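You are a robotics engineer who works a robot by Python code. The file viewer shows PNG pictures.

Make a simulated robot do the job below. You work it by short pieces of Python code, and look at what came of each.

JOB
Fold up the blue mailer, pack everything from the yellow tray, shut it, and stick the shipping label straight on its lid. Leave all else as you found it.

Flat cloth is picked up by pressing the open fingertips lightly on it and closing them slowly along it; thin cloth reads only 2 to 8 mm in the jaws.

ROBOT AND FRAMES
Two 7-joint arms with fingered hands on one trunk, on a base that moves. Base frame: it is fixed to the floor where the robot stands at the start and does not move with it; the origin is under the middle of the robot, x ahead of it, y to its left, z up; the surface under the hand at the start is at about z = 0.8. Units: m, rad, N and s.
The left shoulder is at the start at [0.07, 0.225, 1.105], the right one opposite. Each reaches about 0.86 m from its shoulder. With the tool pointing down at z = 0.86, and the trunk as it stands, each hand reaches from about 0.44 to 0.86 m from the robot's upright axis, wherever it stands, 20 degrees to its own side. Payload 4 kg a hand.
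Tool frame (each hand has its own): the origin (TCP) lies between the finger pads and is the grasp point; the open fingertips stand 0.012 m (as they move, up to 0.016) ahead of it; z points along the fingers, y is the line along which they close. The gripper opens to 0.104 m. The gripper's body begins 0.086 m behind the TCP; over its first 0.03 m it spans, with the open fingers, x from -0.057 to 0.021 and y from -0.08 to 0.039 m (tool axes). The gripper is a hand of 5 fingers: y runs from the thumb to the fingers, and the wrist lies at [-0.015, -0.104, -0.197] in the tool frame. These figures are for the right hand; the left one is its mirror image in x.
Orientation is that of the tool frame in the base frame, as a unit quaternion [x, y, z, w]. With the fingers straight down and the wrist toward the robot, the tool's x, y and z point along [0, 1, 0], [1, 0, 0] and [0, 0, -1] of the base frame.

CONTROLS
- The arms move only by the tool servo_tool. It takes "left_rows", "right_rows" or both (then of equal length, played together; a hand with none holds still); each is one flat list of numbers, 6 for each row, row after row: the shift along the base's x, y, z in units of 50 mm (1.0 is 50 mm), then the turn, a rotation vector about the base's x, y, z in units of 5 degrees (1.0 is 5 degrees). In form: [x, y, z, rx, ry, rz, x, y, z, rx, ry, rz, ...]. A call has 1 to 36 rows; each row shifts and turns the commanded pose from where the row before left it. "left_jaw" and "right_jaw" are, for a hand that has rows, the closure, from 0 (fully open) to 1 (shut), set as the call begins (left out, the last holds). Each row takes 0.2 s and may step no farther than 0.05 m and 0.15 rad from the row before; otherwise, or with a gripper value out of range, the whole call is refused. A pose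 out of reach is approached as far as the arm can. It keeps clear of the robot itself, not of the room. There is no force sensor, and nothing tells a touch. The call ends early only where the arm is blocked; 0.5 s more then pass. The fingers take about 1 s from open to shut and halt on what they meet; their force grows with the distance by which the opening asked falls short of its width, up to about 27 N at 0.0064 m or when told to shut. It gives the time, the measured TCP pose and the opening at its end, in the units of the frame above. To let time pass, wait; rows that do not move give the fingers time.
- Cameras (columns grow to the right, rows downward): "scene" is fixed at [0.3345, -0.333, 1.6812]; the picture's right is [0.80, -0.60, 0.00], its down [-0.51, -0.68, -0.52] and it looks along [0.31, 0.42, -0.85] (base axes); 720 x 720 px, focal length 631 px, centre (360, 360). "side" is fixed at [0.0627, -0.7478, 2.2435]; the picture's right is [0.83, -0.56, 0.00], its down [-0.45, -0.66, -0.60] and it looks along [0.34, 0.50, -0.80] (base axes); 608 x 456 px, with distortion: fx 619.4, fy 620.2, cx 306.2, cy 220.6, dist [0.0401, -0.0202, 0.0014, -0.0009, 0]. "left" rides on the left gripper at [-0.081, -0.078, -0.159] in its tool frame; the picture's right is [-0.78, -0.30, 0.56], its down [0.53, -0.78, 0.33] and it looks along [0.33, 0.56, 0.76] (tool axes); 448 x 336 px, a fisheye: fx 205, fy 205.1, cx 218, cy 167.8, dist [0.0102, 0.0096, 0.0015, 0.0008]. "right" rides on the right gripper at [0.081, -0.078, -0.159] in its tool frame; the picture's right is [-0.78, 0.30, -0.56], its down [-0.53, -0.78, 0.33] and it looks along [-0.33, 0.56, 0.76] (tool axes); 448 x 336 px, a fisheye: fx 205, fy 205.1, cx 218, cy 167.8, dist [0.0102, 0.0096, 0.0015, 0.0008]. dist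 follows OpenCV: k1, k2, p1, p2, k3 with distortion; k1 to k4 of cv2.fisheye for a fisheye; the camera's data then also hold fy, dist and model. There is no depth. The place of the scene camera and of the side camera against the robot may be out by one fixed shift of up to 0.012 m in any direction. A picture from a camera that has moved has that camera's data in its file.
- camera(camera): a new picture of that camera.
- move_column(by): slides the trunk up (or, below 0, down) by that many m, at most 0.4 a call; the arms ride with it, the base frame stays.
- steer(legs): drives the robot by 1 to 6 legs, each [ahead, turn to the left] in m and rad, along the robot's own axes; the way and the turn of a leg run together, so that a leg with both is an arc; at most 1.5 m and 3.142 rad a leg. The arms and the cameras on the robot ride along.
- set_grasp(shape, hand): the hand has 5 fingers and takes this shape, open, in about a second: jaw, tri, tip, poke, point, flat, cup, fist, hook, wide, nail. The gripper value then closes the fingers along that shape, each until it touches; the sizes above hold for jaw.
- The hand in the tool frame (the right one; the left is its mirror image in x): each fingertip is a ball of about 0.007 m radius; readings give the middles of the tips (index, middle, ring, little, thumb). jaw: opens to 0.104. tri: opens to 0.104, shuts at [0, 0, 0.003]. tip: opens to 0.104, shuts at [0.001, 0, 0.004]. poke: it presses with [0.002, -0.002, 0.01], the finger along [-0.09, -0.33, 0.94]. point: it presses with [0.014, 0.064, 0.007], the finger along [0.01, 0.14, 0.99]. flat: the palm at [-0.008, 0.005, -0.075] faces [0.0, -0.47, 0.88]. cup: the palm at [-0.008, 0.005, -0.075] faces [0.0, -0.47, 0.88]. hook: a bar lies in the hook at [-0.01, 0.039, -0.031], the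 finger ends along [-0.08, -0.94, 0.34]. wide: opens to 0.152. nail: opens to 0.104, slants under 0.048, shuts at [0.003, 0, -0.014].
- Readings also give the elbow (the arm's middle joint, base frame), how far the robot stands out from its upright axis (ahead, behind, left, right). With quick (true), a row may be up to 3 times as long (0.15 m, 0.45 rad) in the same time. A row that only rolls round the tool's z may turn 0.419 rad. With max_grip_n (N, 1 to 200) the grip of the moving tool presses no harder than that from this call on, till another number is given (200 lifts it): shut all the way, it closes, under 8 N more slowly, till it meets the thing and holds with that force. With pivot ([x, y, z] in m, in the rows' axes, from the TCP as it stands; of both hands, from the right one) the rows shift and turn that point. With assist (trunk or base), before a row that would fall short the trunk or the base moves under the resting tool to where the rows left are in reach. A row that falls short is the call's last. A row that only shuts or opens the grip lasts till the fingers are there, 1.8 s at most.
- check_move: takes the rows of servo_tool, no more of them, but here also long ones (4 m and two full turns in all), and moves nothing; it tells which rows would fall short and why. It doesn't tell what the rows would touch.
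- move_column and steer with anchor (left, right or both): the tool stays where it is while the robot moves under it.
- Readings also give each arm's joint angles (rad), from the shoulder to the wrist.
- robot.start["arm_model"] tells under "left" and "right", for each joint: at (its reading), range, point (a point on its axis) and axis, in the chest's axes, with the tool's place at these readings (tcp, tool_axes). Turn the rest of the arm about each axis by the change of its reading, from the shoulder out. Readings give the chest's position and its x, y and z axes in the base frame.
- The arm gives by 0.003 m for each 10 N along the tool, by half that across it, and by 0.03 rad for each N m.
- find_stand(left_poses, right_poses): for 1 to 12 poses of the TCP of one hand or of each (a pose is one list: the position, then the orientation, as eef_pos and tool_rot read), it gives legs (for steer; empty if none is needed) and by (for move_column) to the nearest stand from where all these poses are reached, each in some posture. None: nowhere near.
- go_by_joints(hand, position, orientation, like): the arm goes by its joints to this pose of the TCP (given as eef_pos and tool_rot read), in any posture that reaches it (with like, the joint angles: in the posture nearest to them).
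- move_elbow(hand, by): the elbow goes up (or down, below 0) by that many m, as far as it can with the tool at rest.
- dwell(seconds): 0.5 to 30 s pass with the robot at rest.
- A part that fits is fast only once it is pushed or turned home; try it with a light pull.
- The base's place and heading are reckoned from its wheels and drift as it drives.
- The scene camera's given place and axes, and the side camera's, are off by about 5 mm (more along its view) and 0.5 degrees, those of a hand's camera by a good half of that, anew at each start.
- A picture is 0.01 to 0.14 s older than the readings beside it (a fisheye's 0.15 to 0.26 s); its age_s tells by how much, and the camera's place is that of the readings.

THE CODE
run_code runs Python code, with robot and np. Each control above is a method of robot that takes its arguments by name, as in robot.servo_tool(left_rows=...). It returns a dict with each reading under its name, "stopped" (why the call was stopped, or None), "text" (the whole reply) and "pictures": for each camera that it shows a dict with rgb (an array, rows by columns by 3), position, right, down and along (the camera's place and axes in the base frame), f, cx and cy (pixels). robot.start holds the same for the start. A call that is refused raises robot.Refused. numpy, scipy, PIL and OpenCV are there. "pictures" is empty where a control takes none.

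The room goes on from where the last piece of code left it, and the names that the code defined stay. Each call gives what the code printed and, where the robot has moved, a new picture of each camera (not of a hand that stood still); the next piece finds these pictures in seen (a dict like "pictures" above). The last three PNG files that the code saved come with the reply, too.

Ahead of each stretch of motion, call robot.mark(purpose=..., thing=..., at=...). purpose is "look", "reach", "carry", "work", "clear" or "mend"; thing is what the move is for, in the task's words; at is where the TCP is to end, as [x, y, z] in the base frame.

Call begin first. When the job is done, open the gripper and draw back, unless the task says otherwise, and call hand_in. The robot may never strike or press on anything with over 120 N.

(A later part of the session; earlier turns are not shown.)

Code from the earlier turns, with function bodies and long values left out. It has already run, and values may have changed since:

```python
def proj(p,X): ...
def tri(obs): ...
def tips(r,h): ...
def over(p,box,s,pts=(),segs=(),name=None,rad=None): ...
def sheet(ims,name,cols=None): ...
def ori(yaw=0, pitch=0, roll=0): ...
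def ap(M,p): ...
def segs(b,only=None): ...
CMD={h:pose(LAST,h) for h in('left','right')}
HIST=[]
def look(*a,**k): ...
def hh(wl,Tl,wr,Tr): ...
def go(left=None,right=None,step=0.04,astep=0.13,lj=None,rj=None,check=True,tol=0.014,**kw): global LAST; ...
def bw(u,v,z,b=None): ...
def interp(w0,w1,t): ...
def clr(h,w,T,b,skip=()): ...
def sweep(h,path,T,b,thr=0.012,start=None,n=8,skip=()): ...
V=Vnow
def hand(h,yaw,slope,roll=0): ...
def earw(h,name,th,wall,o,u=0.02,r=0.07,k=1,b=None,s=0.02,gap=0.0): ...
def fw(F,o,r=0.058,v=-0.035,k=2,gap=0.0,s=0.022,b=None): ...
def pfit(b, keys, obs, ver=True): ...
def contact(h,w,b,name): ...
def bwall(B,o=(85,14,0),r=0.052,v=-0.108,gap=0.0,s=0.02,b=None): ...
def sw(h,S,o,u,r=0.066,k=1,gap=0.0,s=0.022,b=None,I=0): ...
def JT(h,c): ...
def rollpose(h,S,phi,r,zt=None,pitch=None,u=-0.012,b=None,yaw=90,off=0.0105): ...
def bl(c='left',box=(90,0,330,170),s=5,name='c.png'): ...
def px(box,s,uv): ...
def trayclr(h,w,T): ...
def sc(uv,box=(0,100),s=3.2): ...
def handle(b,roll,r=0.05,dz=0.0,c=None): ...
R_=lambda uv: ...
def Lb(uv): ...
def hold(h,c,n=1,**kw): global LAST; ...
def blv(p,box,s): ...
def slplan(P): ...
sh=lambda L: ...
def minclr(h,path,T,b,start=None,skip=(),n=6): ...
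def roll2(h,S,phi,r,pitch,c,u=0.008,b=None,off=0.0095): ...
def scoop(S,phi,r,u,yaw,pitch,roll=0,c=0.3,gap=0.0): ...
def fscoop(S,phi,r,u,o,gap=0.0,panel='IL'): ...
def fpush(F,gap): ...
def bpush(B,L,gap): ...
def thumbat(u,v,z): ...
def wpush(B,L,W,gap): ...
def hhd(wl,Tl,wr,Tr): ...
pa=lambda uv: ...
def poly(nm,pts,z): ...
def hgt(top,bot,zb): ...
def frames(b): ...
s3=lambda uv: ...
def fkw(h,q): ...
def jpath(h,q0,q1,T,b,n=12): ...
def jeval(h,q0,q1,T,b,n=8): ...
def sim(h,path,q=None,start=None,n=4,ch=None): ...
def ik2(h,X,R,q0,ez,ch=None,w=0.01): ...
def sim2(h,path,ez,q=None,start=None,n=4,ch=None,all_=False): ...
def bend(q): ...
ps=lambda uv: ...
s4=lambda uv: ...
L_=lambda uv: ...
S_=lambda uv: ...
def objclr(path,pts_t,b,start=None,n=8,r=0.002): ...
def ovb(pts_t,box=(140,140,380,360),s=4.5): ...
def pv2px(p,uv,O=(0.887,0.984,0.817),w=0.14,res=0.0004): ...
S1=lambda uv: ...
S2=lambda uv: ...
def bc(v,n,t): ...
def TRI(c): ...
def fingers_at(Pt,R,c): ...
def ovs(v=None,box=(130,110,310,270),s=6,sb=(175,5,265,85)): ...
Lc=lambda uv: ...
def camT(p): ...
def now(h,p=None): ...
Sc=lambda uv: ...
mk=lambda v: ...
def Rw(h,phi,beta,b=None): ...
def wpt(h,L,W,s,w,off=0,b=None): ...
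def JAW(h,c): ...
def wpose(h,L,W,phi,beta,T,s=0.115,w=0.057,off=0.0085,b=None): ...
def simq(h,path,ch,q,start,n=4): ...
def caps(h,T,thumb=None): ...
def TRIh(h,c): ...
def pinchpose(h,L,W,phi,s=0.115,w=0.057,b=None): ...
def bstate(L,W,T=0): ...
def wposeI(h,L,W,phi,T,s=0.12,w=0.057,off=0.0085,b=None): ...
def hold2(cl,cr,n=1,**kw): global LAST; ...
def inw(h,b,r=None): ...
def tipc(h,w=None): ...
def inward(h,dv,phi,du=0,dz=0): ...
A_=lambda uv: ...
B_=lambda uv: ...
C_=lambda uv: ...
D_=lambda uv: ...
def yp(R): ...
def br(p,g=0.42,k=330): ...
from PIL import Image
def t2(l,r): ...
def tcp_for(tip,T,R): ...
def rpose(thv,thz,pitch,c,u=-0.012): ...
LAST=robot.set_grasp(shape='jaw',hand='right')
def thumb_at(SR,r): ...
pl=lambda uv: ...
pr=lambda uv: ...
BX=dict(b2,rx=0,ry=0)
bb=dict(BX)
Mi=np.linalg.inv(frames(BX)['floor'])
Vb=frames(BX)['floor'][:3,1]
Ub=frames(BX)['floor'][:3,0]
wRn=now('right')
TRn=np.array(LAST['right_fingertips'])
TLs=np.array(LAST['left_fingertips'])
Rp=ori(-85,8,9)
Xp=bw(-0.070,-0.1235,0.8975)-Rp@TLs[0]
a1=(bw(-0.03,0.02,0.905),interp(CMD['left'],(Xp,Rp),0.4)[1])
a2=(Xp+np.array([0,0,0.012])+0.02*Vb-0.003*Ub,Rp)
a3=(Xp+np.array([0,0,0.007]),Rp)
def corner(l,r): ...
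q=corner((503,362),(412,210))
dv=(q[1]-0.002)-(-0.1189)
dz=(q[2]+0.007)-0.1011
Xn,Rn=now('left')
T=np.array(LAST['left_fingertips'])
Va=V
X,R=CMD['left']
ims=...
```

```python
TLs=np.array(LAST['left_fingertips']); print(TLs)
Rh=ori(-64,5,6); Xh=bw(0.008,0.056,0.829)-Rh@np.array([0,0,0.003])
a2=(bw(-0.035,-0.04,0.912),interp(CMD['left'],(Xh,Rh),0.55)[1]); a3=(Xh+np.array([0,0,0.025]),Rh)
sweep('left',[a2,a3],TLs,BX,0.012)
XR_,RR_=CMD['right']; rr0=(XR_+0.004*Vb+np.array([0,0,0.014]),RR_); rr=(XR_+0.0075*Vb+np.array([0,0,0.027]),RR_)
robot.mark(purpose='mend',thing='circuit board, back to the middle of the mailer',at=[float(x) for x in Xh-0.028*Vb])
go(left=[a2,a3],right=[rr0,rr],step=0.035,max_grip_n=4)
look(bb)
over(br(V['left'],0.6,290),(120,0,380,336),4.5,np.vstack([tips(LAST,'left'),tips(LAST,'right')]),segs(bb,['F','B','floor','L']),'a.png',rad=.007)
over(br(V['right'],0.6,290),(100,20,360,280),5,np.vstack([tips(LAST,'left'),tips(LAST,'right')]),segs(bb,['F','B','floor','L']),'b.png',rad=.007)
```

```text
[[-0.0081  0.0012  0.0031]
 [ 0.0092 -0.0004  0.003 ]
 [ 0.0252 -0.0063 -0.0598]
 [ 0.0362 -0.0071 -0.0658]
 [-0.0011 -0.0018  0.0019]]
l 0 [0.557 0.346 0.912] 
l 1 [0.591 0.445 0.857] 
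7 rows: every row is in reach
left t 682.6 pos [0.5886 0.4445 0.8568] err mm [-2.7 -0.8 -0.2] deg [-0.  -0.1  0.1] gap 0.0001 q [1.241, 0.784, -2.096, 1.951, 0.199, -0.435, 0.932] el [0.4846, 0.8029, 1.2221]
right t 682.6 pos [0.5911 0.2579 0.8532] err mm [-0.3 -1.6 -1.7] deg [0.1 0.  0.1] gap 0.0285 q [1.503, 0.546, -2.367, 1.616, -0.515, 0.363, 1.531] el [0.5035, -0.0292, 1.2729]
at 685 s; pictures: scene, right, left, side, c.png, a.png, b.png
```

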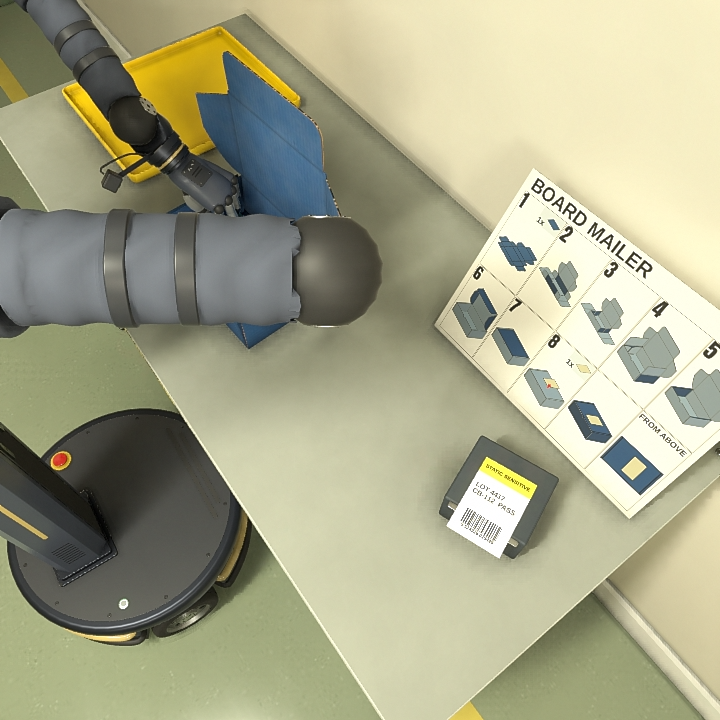

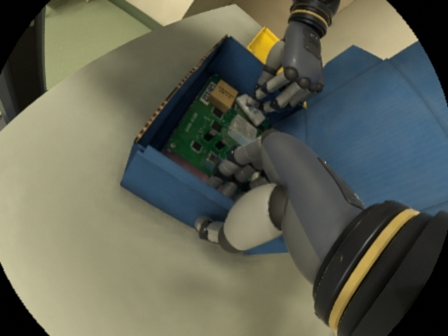

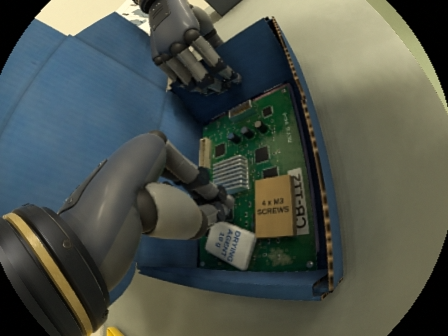

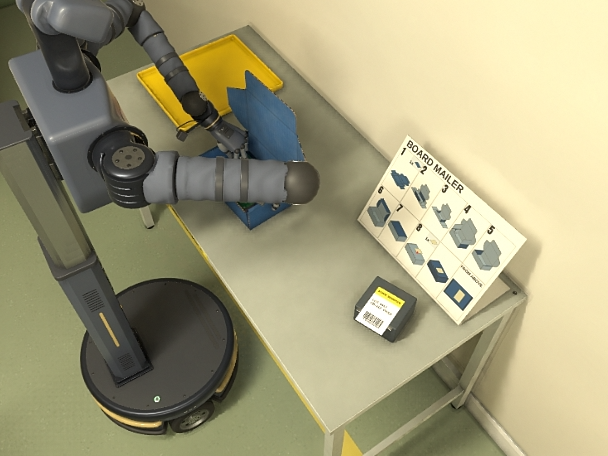

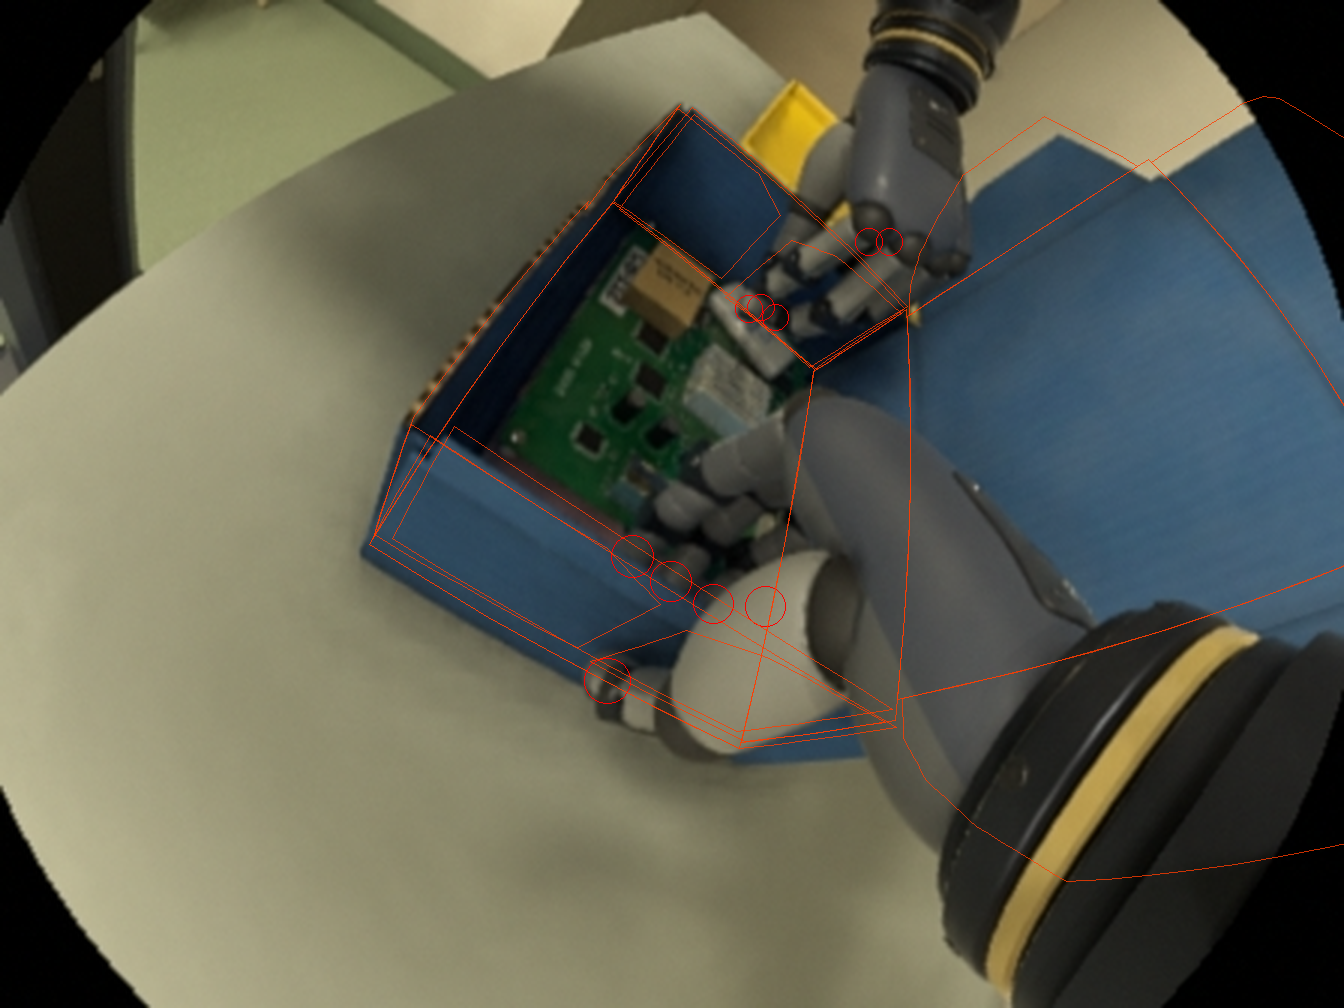

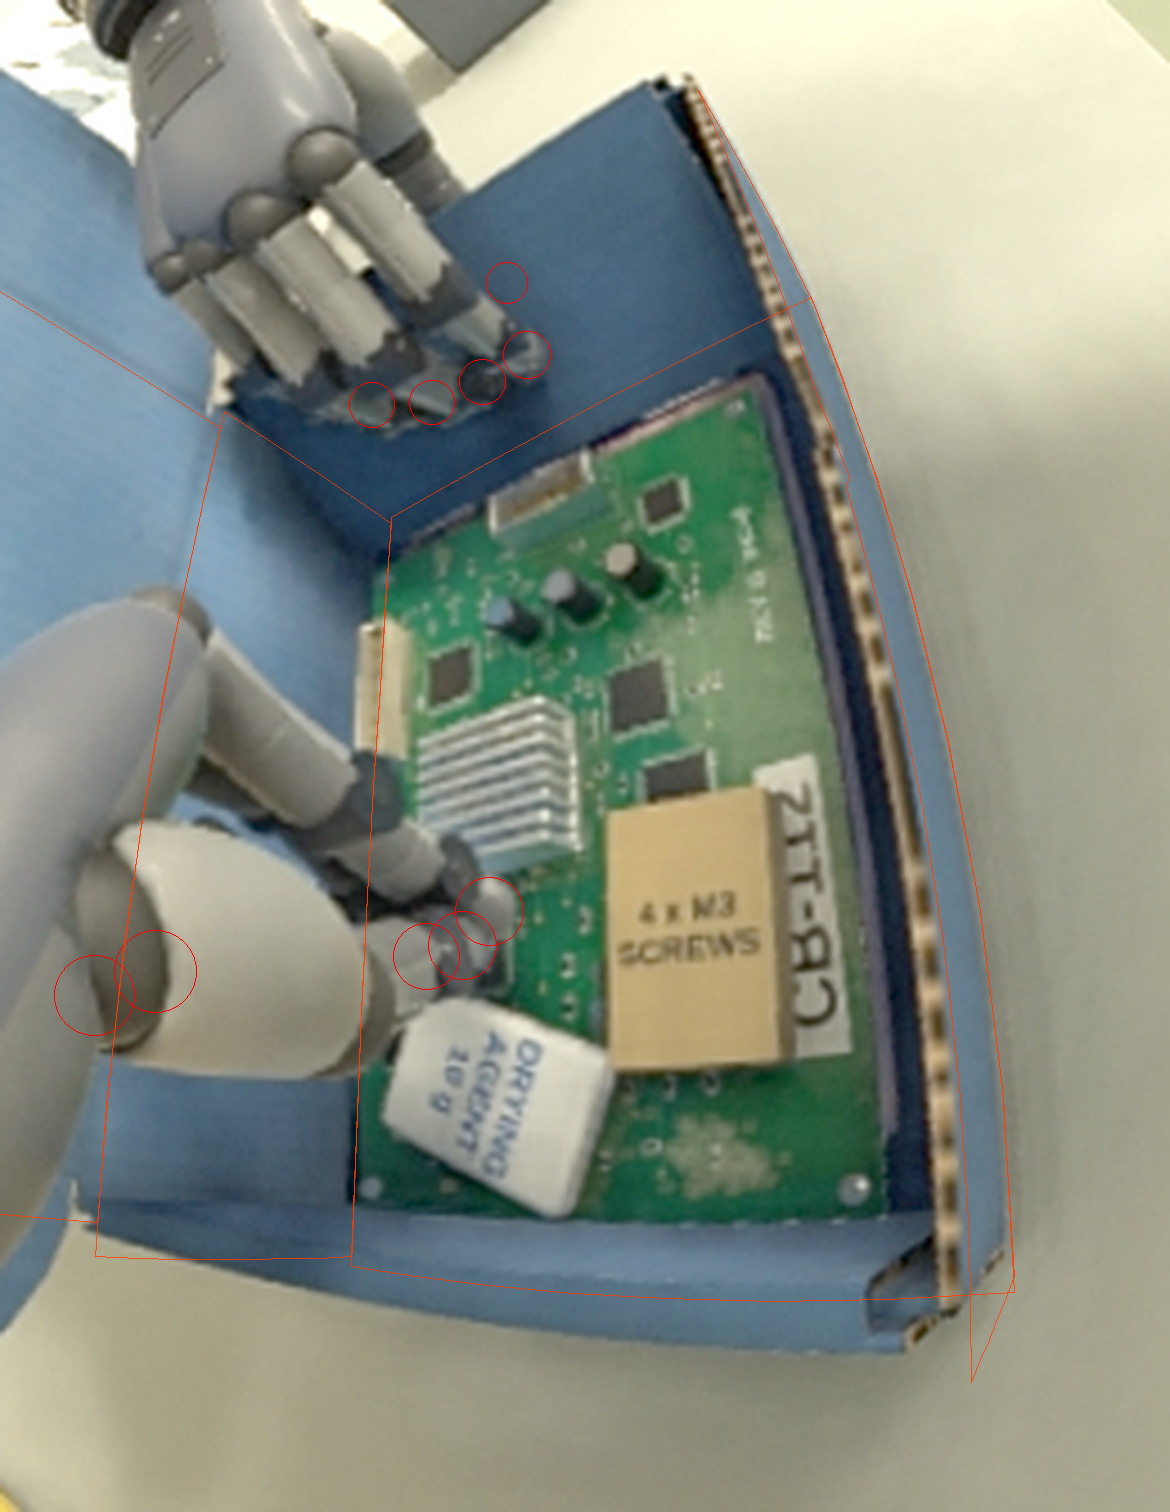

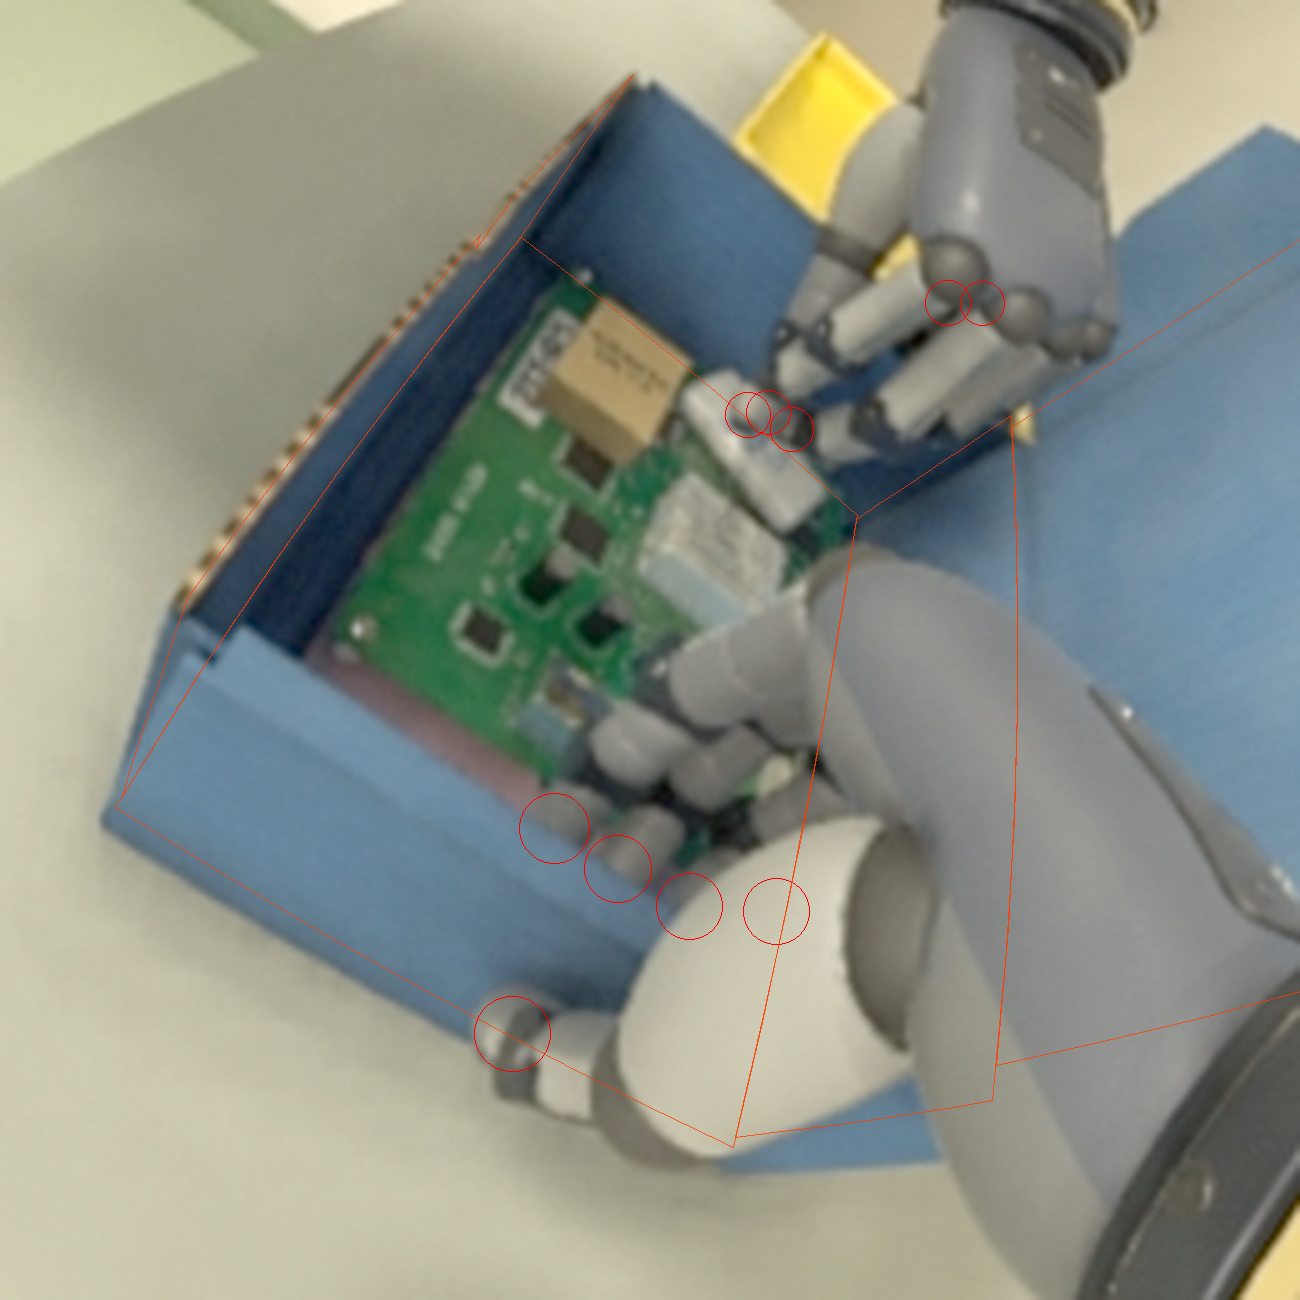

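```python
n=len(HIST)
for i in range(n-7,n): print(i,HIST[i][0]['time_s'])
def tile(p,X,w=36,s=12):
    uv=proj(p,X); x0,y0=int(uv[0]-w/2),int(uv[1]-w/2)
    I=Image.fromarray(br(p,0.5,310)['rgb']).crop((x0,y0,x0+w,y0+w)).resize((w*s,w*s),Image.BICUBIC); return I,(x0,y0)
Xc=bw(-0.087,-0.127,0.889)
ids=[n-5,n-4,n-3,n-2]; ims=[];org={}
for c in('left','right'):
    for i in ids:
        I,o=tile(HIST[i][1][c],Xc); ims.append(I); org[c,i]=o
sheet(ims,'a.png',4); print(org)
ims=[];org2={}
for c,box in(('left',(235,160)),('right',(112,105))):
    for i in (105,106,107):
        p=HIST[i][1][c]; ims.append(Image.fromarray(br(p,0.5,310)['rgb']).crop((box[0],box[1],box[0]+42,box[1]+42)).resize((504,504),Image.BICUBIC))
sheet(ims,'b.png',3)
```

```text
165 668.7
166 669.3
167 671.3
168 672.8
169 673.4
170 676.4
171 682.6
{('left', 167): (228, 170), ('left', 168): (230, 177), ('left', 169): (225, 176), ('left', 170): (239, 179), ('right', 167): (150, 89), ('right', 168): (153, 90), ('right', 169): (153, 90), ('right', 170): (152, 92)}
at 685 s; pictures: a.png, b.png
```

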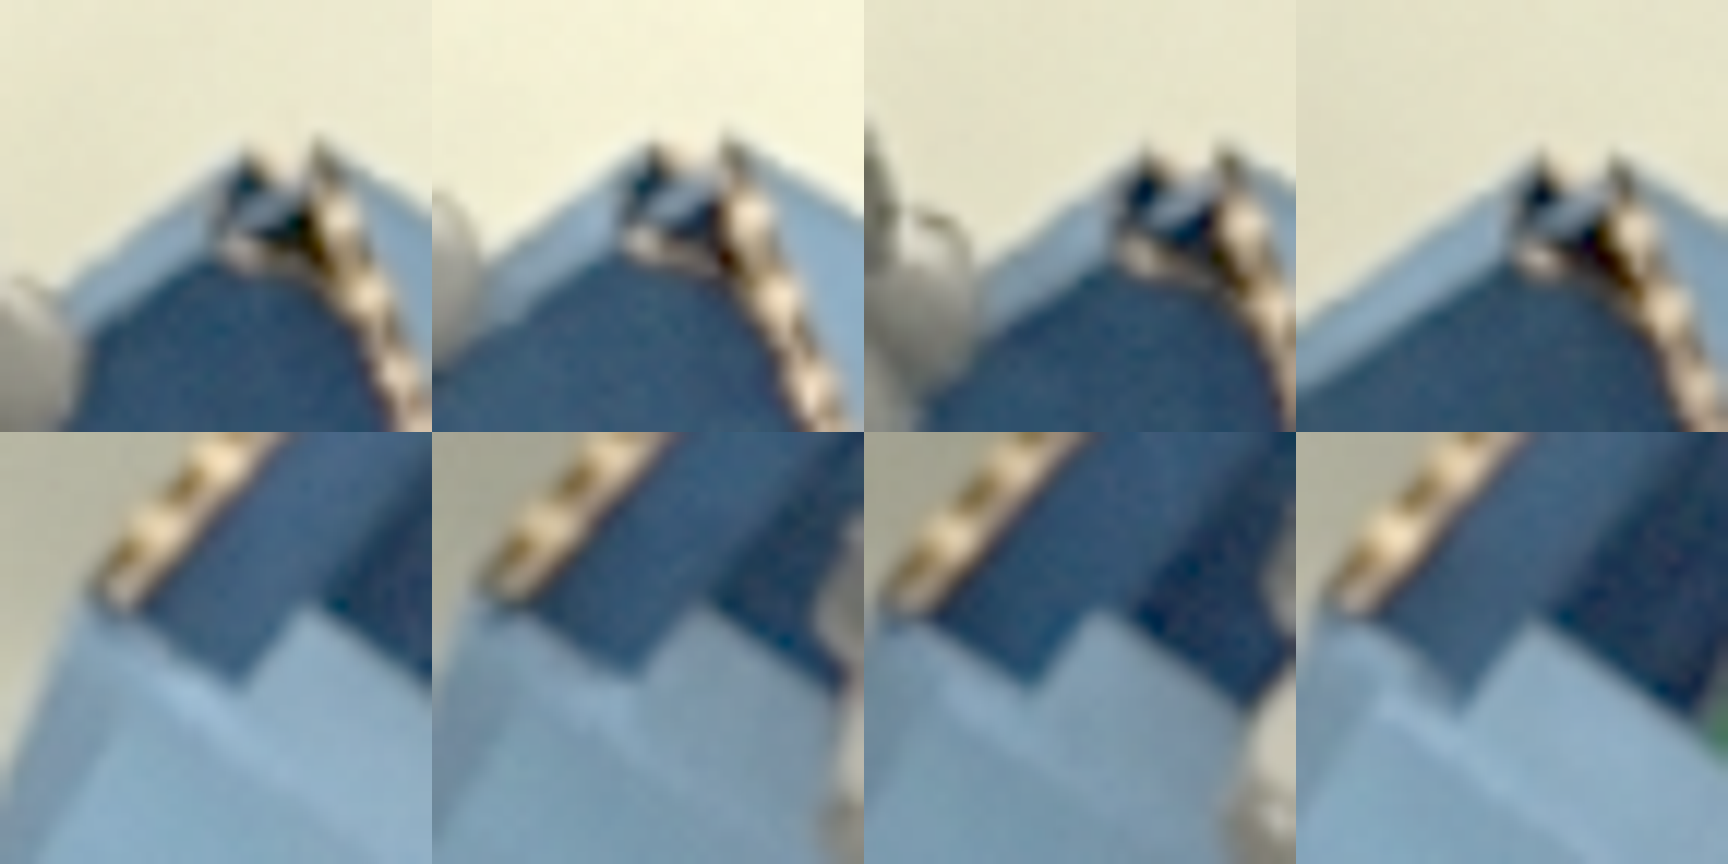

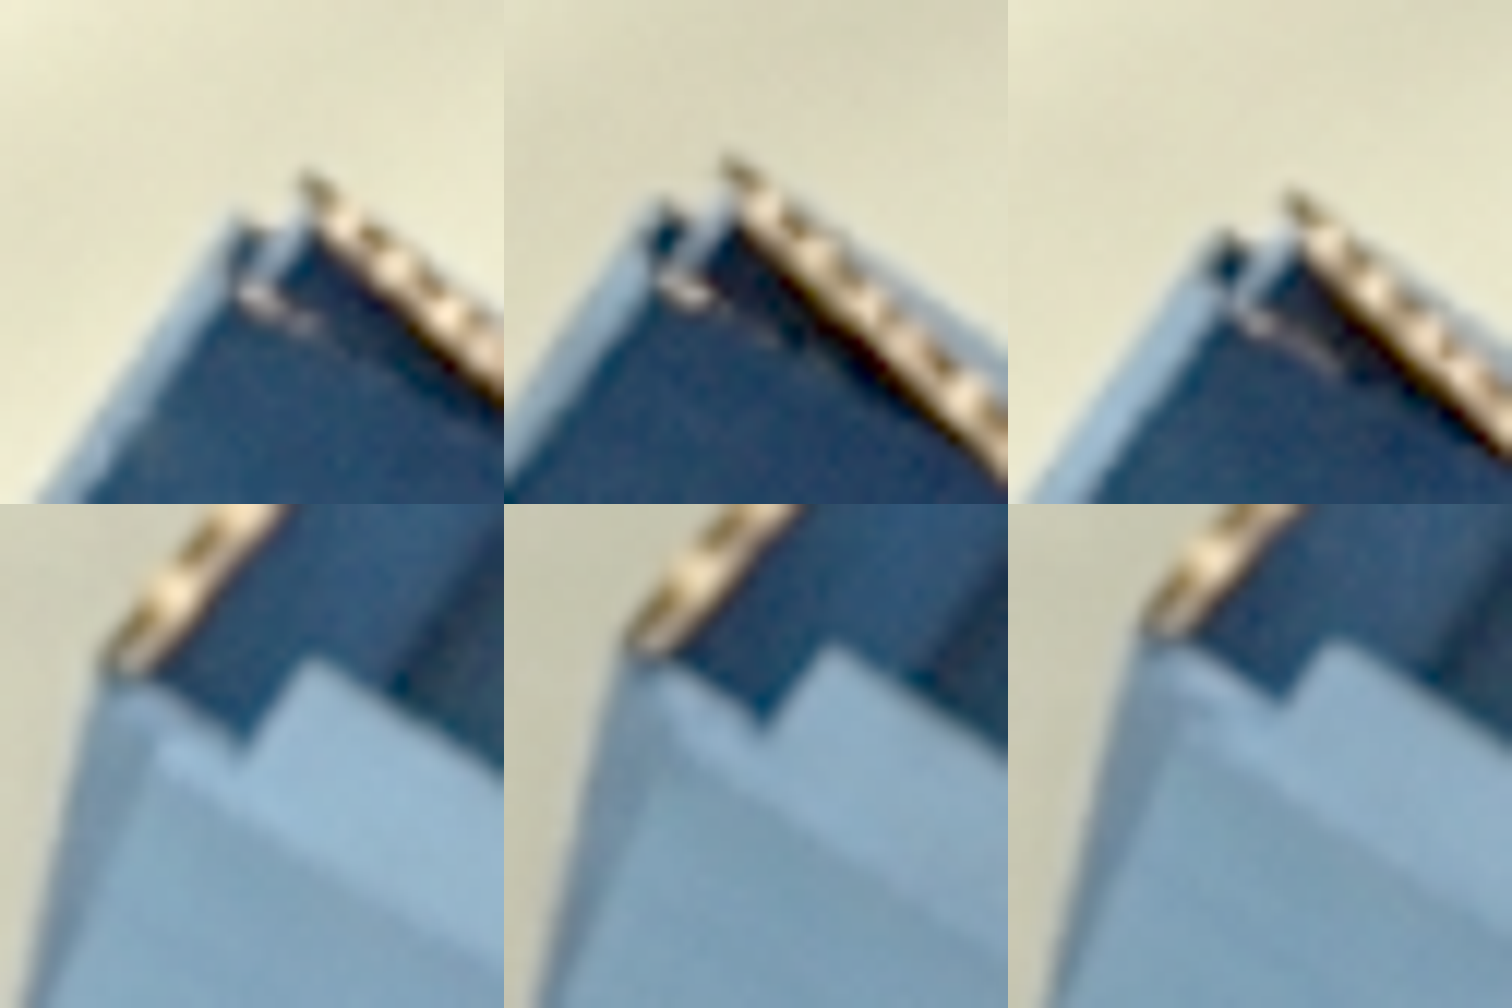

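```python
import linecache
ks=[k for k in linecache.cache if k.startswith('code')]
print(len(ks),ks[:3],ks[-3:])
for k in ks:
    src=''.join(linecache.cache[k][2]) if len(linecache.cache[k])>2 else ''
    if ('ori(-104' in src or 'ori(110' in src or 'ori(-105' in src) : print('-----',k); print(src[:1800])
```

```text
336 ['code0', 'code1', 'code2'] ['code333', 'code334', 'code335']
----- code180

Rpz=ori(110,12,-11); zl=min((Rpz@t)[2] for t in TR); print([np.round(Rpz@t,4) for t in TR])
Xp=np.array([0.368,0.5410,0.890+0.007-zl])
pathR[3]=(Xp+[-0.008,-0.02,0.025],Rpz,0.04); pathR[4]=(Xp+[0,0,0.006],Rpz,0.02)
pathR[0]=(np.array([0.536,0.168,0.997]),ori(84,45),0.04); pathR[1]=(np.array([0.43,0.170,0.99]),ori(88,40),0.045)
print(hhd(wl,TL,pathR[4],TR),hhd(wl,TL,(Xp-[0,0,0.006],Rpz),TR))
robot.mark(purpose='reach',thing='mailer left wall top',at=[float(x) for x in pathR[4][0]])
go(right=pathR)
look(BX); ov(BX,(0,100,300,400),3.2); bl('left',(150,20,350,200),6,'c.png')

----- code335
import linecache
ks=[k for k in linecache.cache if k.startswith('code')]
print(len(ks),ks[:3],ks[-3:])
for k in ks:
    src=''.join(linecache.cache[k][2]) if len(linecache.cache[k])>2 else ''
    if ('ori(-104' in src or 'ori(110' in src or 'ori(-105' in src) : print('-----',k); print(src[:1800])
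at 685 s; pictures: none, as the robot has not moved
```

```python
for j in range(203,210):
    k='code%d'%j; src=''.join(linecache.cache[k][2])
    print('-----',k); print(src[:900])
for i in (93,94,95,105,106,107): print(i,HIST[i][0]['left_eef_pos'],HIST[i][0]['right_eef_pos'])
r=robot.check_move(left_rows=[0]*6,right_rows=[0]*6); print(r['text'])
```

```text
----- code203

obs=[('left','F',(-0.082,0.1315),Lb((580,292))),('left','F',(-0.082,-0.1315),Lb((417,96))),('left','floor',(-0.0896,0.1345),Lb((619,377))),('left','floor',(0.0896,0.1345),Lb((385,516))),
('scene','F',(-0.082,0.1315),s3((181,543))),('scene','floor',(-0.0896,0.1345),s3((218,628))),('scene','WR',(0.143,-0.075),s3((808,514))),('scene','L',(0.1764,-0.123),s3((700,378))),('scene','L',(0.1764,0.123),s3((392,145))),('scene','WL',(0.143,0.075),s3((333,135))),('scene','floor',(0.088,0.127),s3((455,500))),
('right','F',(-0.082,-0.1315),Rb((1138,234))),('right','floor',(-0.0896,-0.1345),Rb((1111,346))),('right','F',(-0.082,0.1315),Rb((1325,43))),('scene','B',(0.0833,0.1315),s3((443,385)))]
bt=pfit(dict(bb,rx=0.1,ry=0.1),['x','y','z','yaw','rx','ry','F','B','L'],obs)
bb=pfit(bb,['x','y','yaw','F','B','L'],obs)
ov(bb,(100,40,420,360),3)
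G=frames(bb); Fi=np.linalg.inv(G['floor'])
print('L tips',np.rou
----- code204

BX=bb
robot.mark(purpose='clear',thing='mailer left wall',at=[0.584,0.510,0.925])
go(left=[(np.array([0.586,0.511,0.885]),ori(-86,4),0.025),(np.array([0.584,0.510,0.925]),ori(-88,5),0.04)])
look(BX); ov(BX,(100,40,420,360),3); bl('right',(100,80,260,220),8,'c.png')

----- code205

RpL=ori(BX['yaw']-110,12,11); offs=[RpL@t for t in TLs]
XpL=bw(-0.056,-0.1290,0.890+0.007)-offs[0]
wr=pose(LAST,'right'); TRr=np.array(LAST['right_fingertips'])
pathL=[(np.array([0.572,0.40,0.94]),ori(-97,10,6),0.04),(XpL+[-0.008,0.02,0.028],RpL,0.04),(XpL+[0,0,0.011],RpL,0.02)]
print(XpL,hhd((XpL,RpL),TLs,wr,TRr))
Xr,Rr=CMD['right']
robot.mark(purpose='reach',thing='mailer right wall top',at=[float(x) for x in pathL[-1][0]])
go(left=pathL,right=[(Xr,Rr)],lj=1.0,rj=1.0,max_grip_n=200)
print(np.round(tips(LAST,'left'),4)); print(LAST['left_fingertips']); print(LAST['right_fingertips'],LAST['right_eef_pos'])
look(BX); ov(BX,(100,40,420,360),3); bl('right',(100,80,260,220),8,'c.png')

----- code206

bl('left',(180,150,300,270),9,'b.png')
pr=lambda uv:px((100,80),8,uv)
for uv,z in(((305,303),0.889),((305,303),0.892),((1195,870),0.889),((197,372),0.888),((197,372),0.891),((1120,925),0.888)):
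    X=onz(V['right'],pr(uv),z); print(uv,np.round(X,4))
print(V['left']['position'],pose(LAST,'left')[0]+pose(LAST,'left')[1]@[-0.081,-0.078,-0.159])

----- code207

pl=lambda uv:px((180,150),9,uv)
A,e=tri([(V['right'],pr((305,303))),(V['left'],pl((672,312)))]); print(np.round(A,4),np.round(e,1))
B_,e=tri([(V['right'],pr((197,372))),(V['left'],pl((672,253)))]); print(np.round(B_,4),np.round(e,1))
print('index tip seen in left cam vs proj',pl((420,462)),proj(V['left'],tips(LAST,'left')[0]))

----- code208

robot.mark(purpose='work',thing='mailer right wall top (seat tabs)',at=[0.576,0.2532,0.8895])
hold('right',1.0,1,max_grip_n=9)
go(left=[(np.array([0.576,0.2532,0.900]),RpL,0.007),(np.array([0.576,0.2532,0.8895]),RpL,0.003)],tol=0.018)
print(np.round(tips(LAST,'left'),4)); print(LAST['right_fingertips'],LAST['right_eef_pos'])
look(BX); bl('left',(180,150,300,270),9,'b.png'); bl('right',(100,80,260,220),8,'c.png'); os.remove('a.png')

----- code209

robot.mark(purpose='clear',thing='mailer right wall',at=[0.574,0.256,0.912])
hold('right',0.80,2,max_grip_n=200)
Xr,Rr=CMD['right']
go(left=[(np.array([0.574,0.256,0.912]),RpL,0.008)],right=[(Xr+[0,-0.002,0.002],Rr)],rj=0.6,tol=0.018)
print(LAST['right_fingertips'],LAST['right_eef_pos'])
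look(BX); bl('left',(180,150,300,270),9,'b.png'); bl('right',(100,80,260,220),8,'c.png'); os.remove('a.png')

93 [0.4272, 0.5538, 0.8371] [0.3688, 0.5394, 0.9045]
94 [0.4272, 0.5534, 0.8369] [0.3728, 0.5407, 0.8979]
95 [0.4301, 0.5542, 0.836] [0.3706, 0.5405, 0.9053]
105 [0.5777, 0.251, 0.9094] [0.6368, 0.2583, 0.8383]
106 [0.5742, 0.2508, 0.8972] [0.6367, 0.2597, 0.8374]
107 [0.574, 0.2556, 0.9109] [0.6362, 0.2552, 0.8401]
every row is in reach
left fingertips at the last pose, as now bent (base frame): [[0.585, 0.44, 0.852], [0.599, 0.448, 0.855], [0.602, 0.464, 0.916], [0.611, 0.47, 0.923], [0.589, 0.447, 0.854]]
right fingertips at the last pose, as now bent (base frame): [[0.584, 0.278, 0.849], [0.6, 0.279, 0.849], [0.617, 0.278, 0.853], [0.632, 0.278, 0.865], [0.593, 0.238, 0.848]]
at 688 s; pictures: scene, side
```

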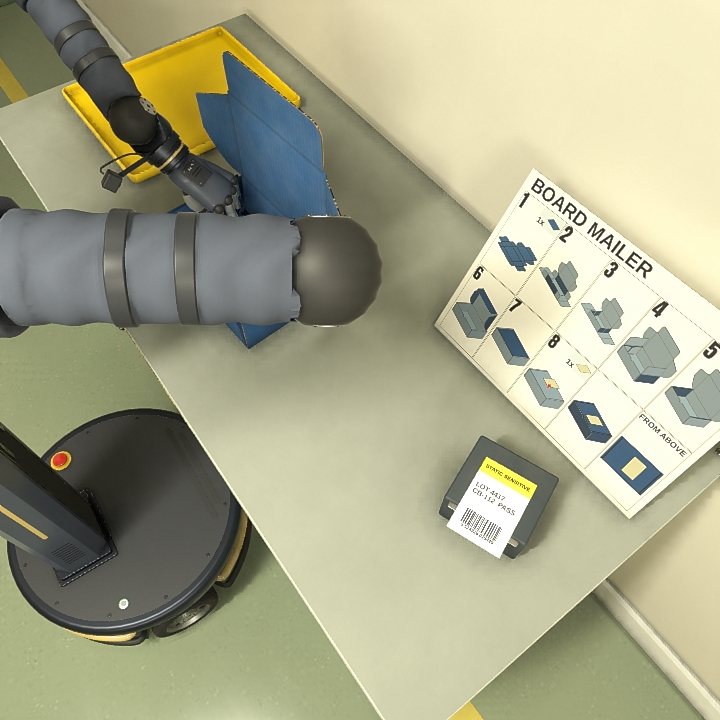

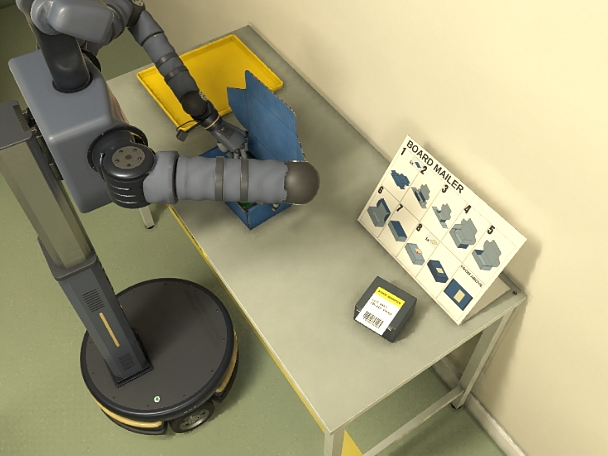

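```python
X,R=CMD['right']
w1=(X+np.array([0,0,-0.022])-0.001*Vb,R); w2=(X+np.array([0,0,-0.021])-0.008*Vb,R)
Rp=ori(-85,8,9); Xp=bw(-0.066,-0.127,0.8975)-Rp@TLs[0]
a1=(bw(-0.03,0.02,0.905),interp(CMD['left'],(Xp,Rp),0.4)[1]); a2=(Xp+np.array([0,0,0.014])+0.02*Vb-0.003*Ub,Rp); a3=(Xp+np.array([0,0,0.010]),Rp)
robot.mark(purpose='mend',thing='right side wall of the blue mailer',at=[float(x) for x in Xp])
go(left=[a1],right=[(w1[0],w1[1],0.008)],max_grip_n=10)
go(left=[a2,a3],right=[(w2[0],w2[1],0.003),w2],rj=1.0,lj=1.0,max_grip_n=200,check=False)
hold('right',1.0,1)
look(bb)
Xn,Rn=now('left'); T=np.array(LAST['left_fingertips'])
print([np.round(ap(Mi,Xn+Rn@T[k]),4).tolist() for k in (0,1,4)])
bl('left',(190,150,330,260),9,'a.png'); bl('right',(130,80,270,200),9,'b.png')
```

```text
3 rows: every row is in reach
left t 690.6 pos [0.5547 0.4057 0.9038] err mm [-2.1 -0.5 -1.2] deg [ 0.1 -0.2  0.1] gap 0.0001 q [1.363, 0.735, -2.15, 2.11, 0.248, -0.49, 0.883] el [0.5017, 0.7883, 1.246]
right t 690.6 pos [0.5918 0.2575 0.8305] err mm [ 0.3 -1.  -2.4] deg [0.1 0.  0.1] gap 0.026 q [1.428, 0.534, -2.337, 1.546, -0.513, 0.372, 1.491] el [0.5033, -0.027, 1.2534]
left t 692.4 pos [0.5384 0.256  0.9094] err mm [-2.1 -3.  -2.2] deg [ 0.3 -0.1  0.6] gap 0.0001 q [1.377, 0.283, -2.101, 1.911, 0.374, -0.513, 0.869] el [0.5645, 0.6547, 1.2399]
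right t 692.4 pos [0.5929 0.2509 0.8318] err mm [ 0.8 -0.6 -2.1] deg [0.1 0.  0.2] gap 0.0135 q [1.433, 0.553, -2.337, 1.55, -0.515, 0.387, 1.48] el [0.4999, -0.0328, 1.2566]
t 693.5 None [0.5929, 0.2511, 0.8319] 0.0128 [[0.0053, 0.0117, 0.0032], [-0.0114, 0.0117, 0.0035], [-0.0272, 0.0127, -0.0013], [-0.0426, 0.0134, -0.0115], [0.0012, -0.0065, 0.0002]]
[[-0.0681, -0.1266, 0.1054], [-0.052, -0.1221, 0.1111], [-0.0612, -0.134, 0.1115]]
at 694 s; pictures: scene, right, left, side, c.png, a.png, b.png
```

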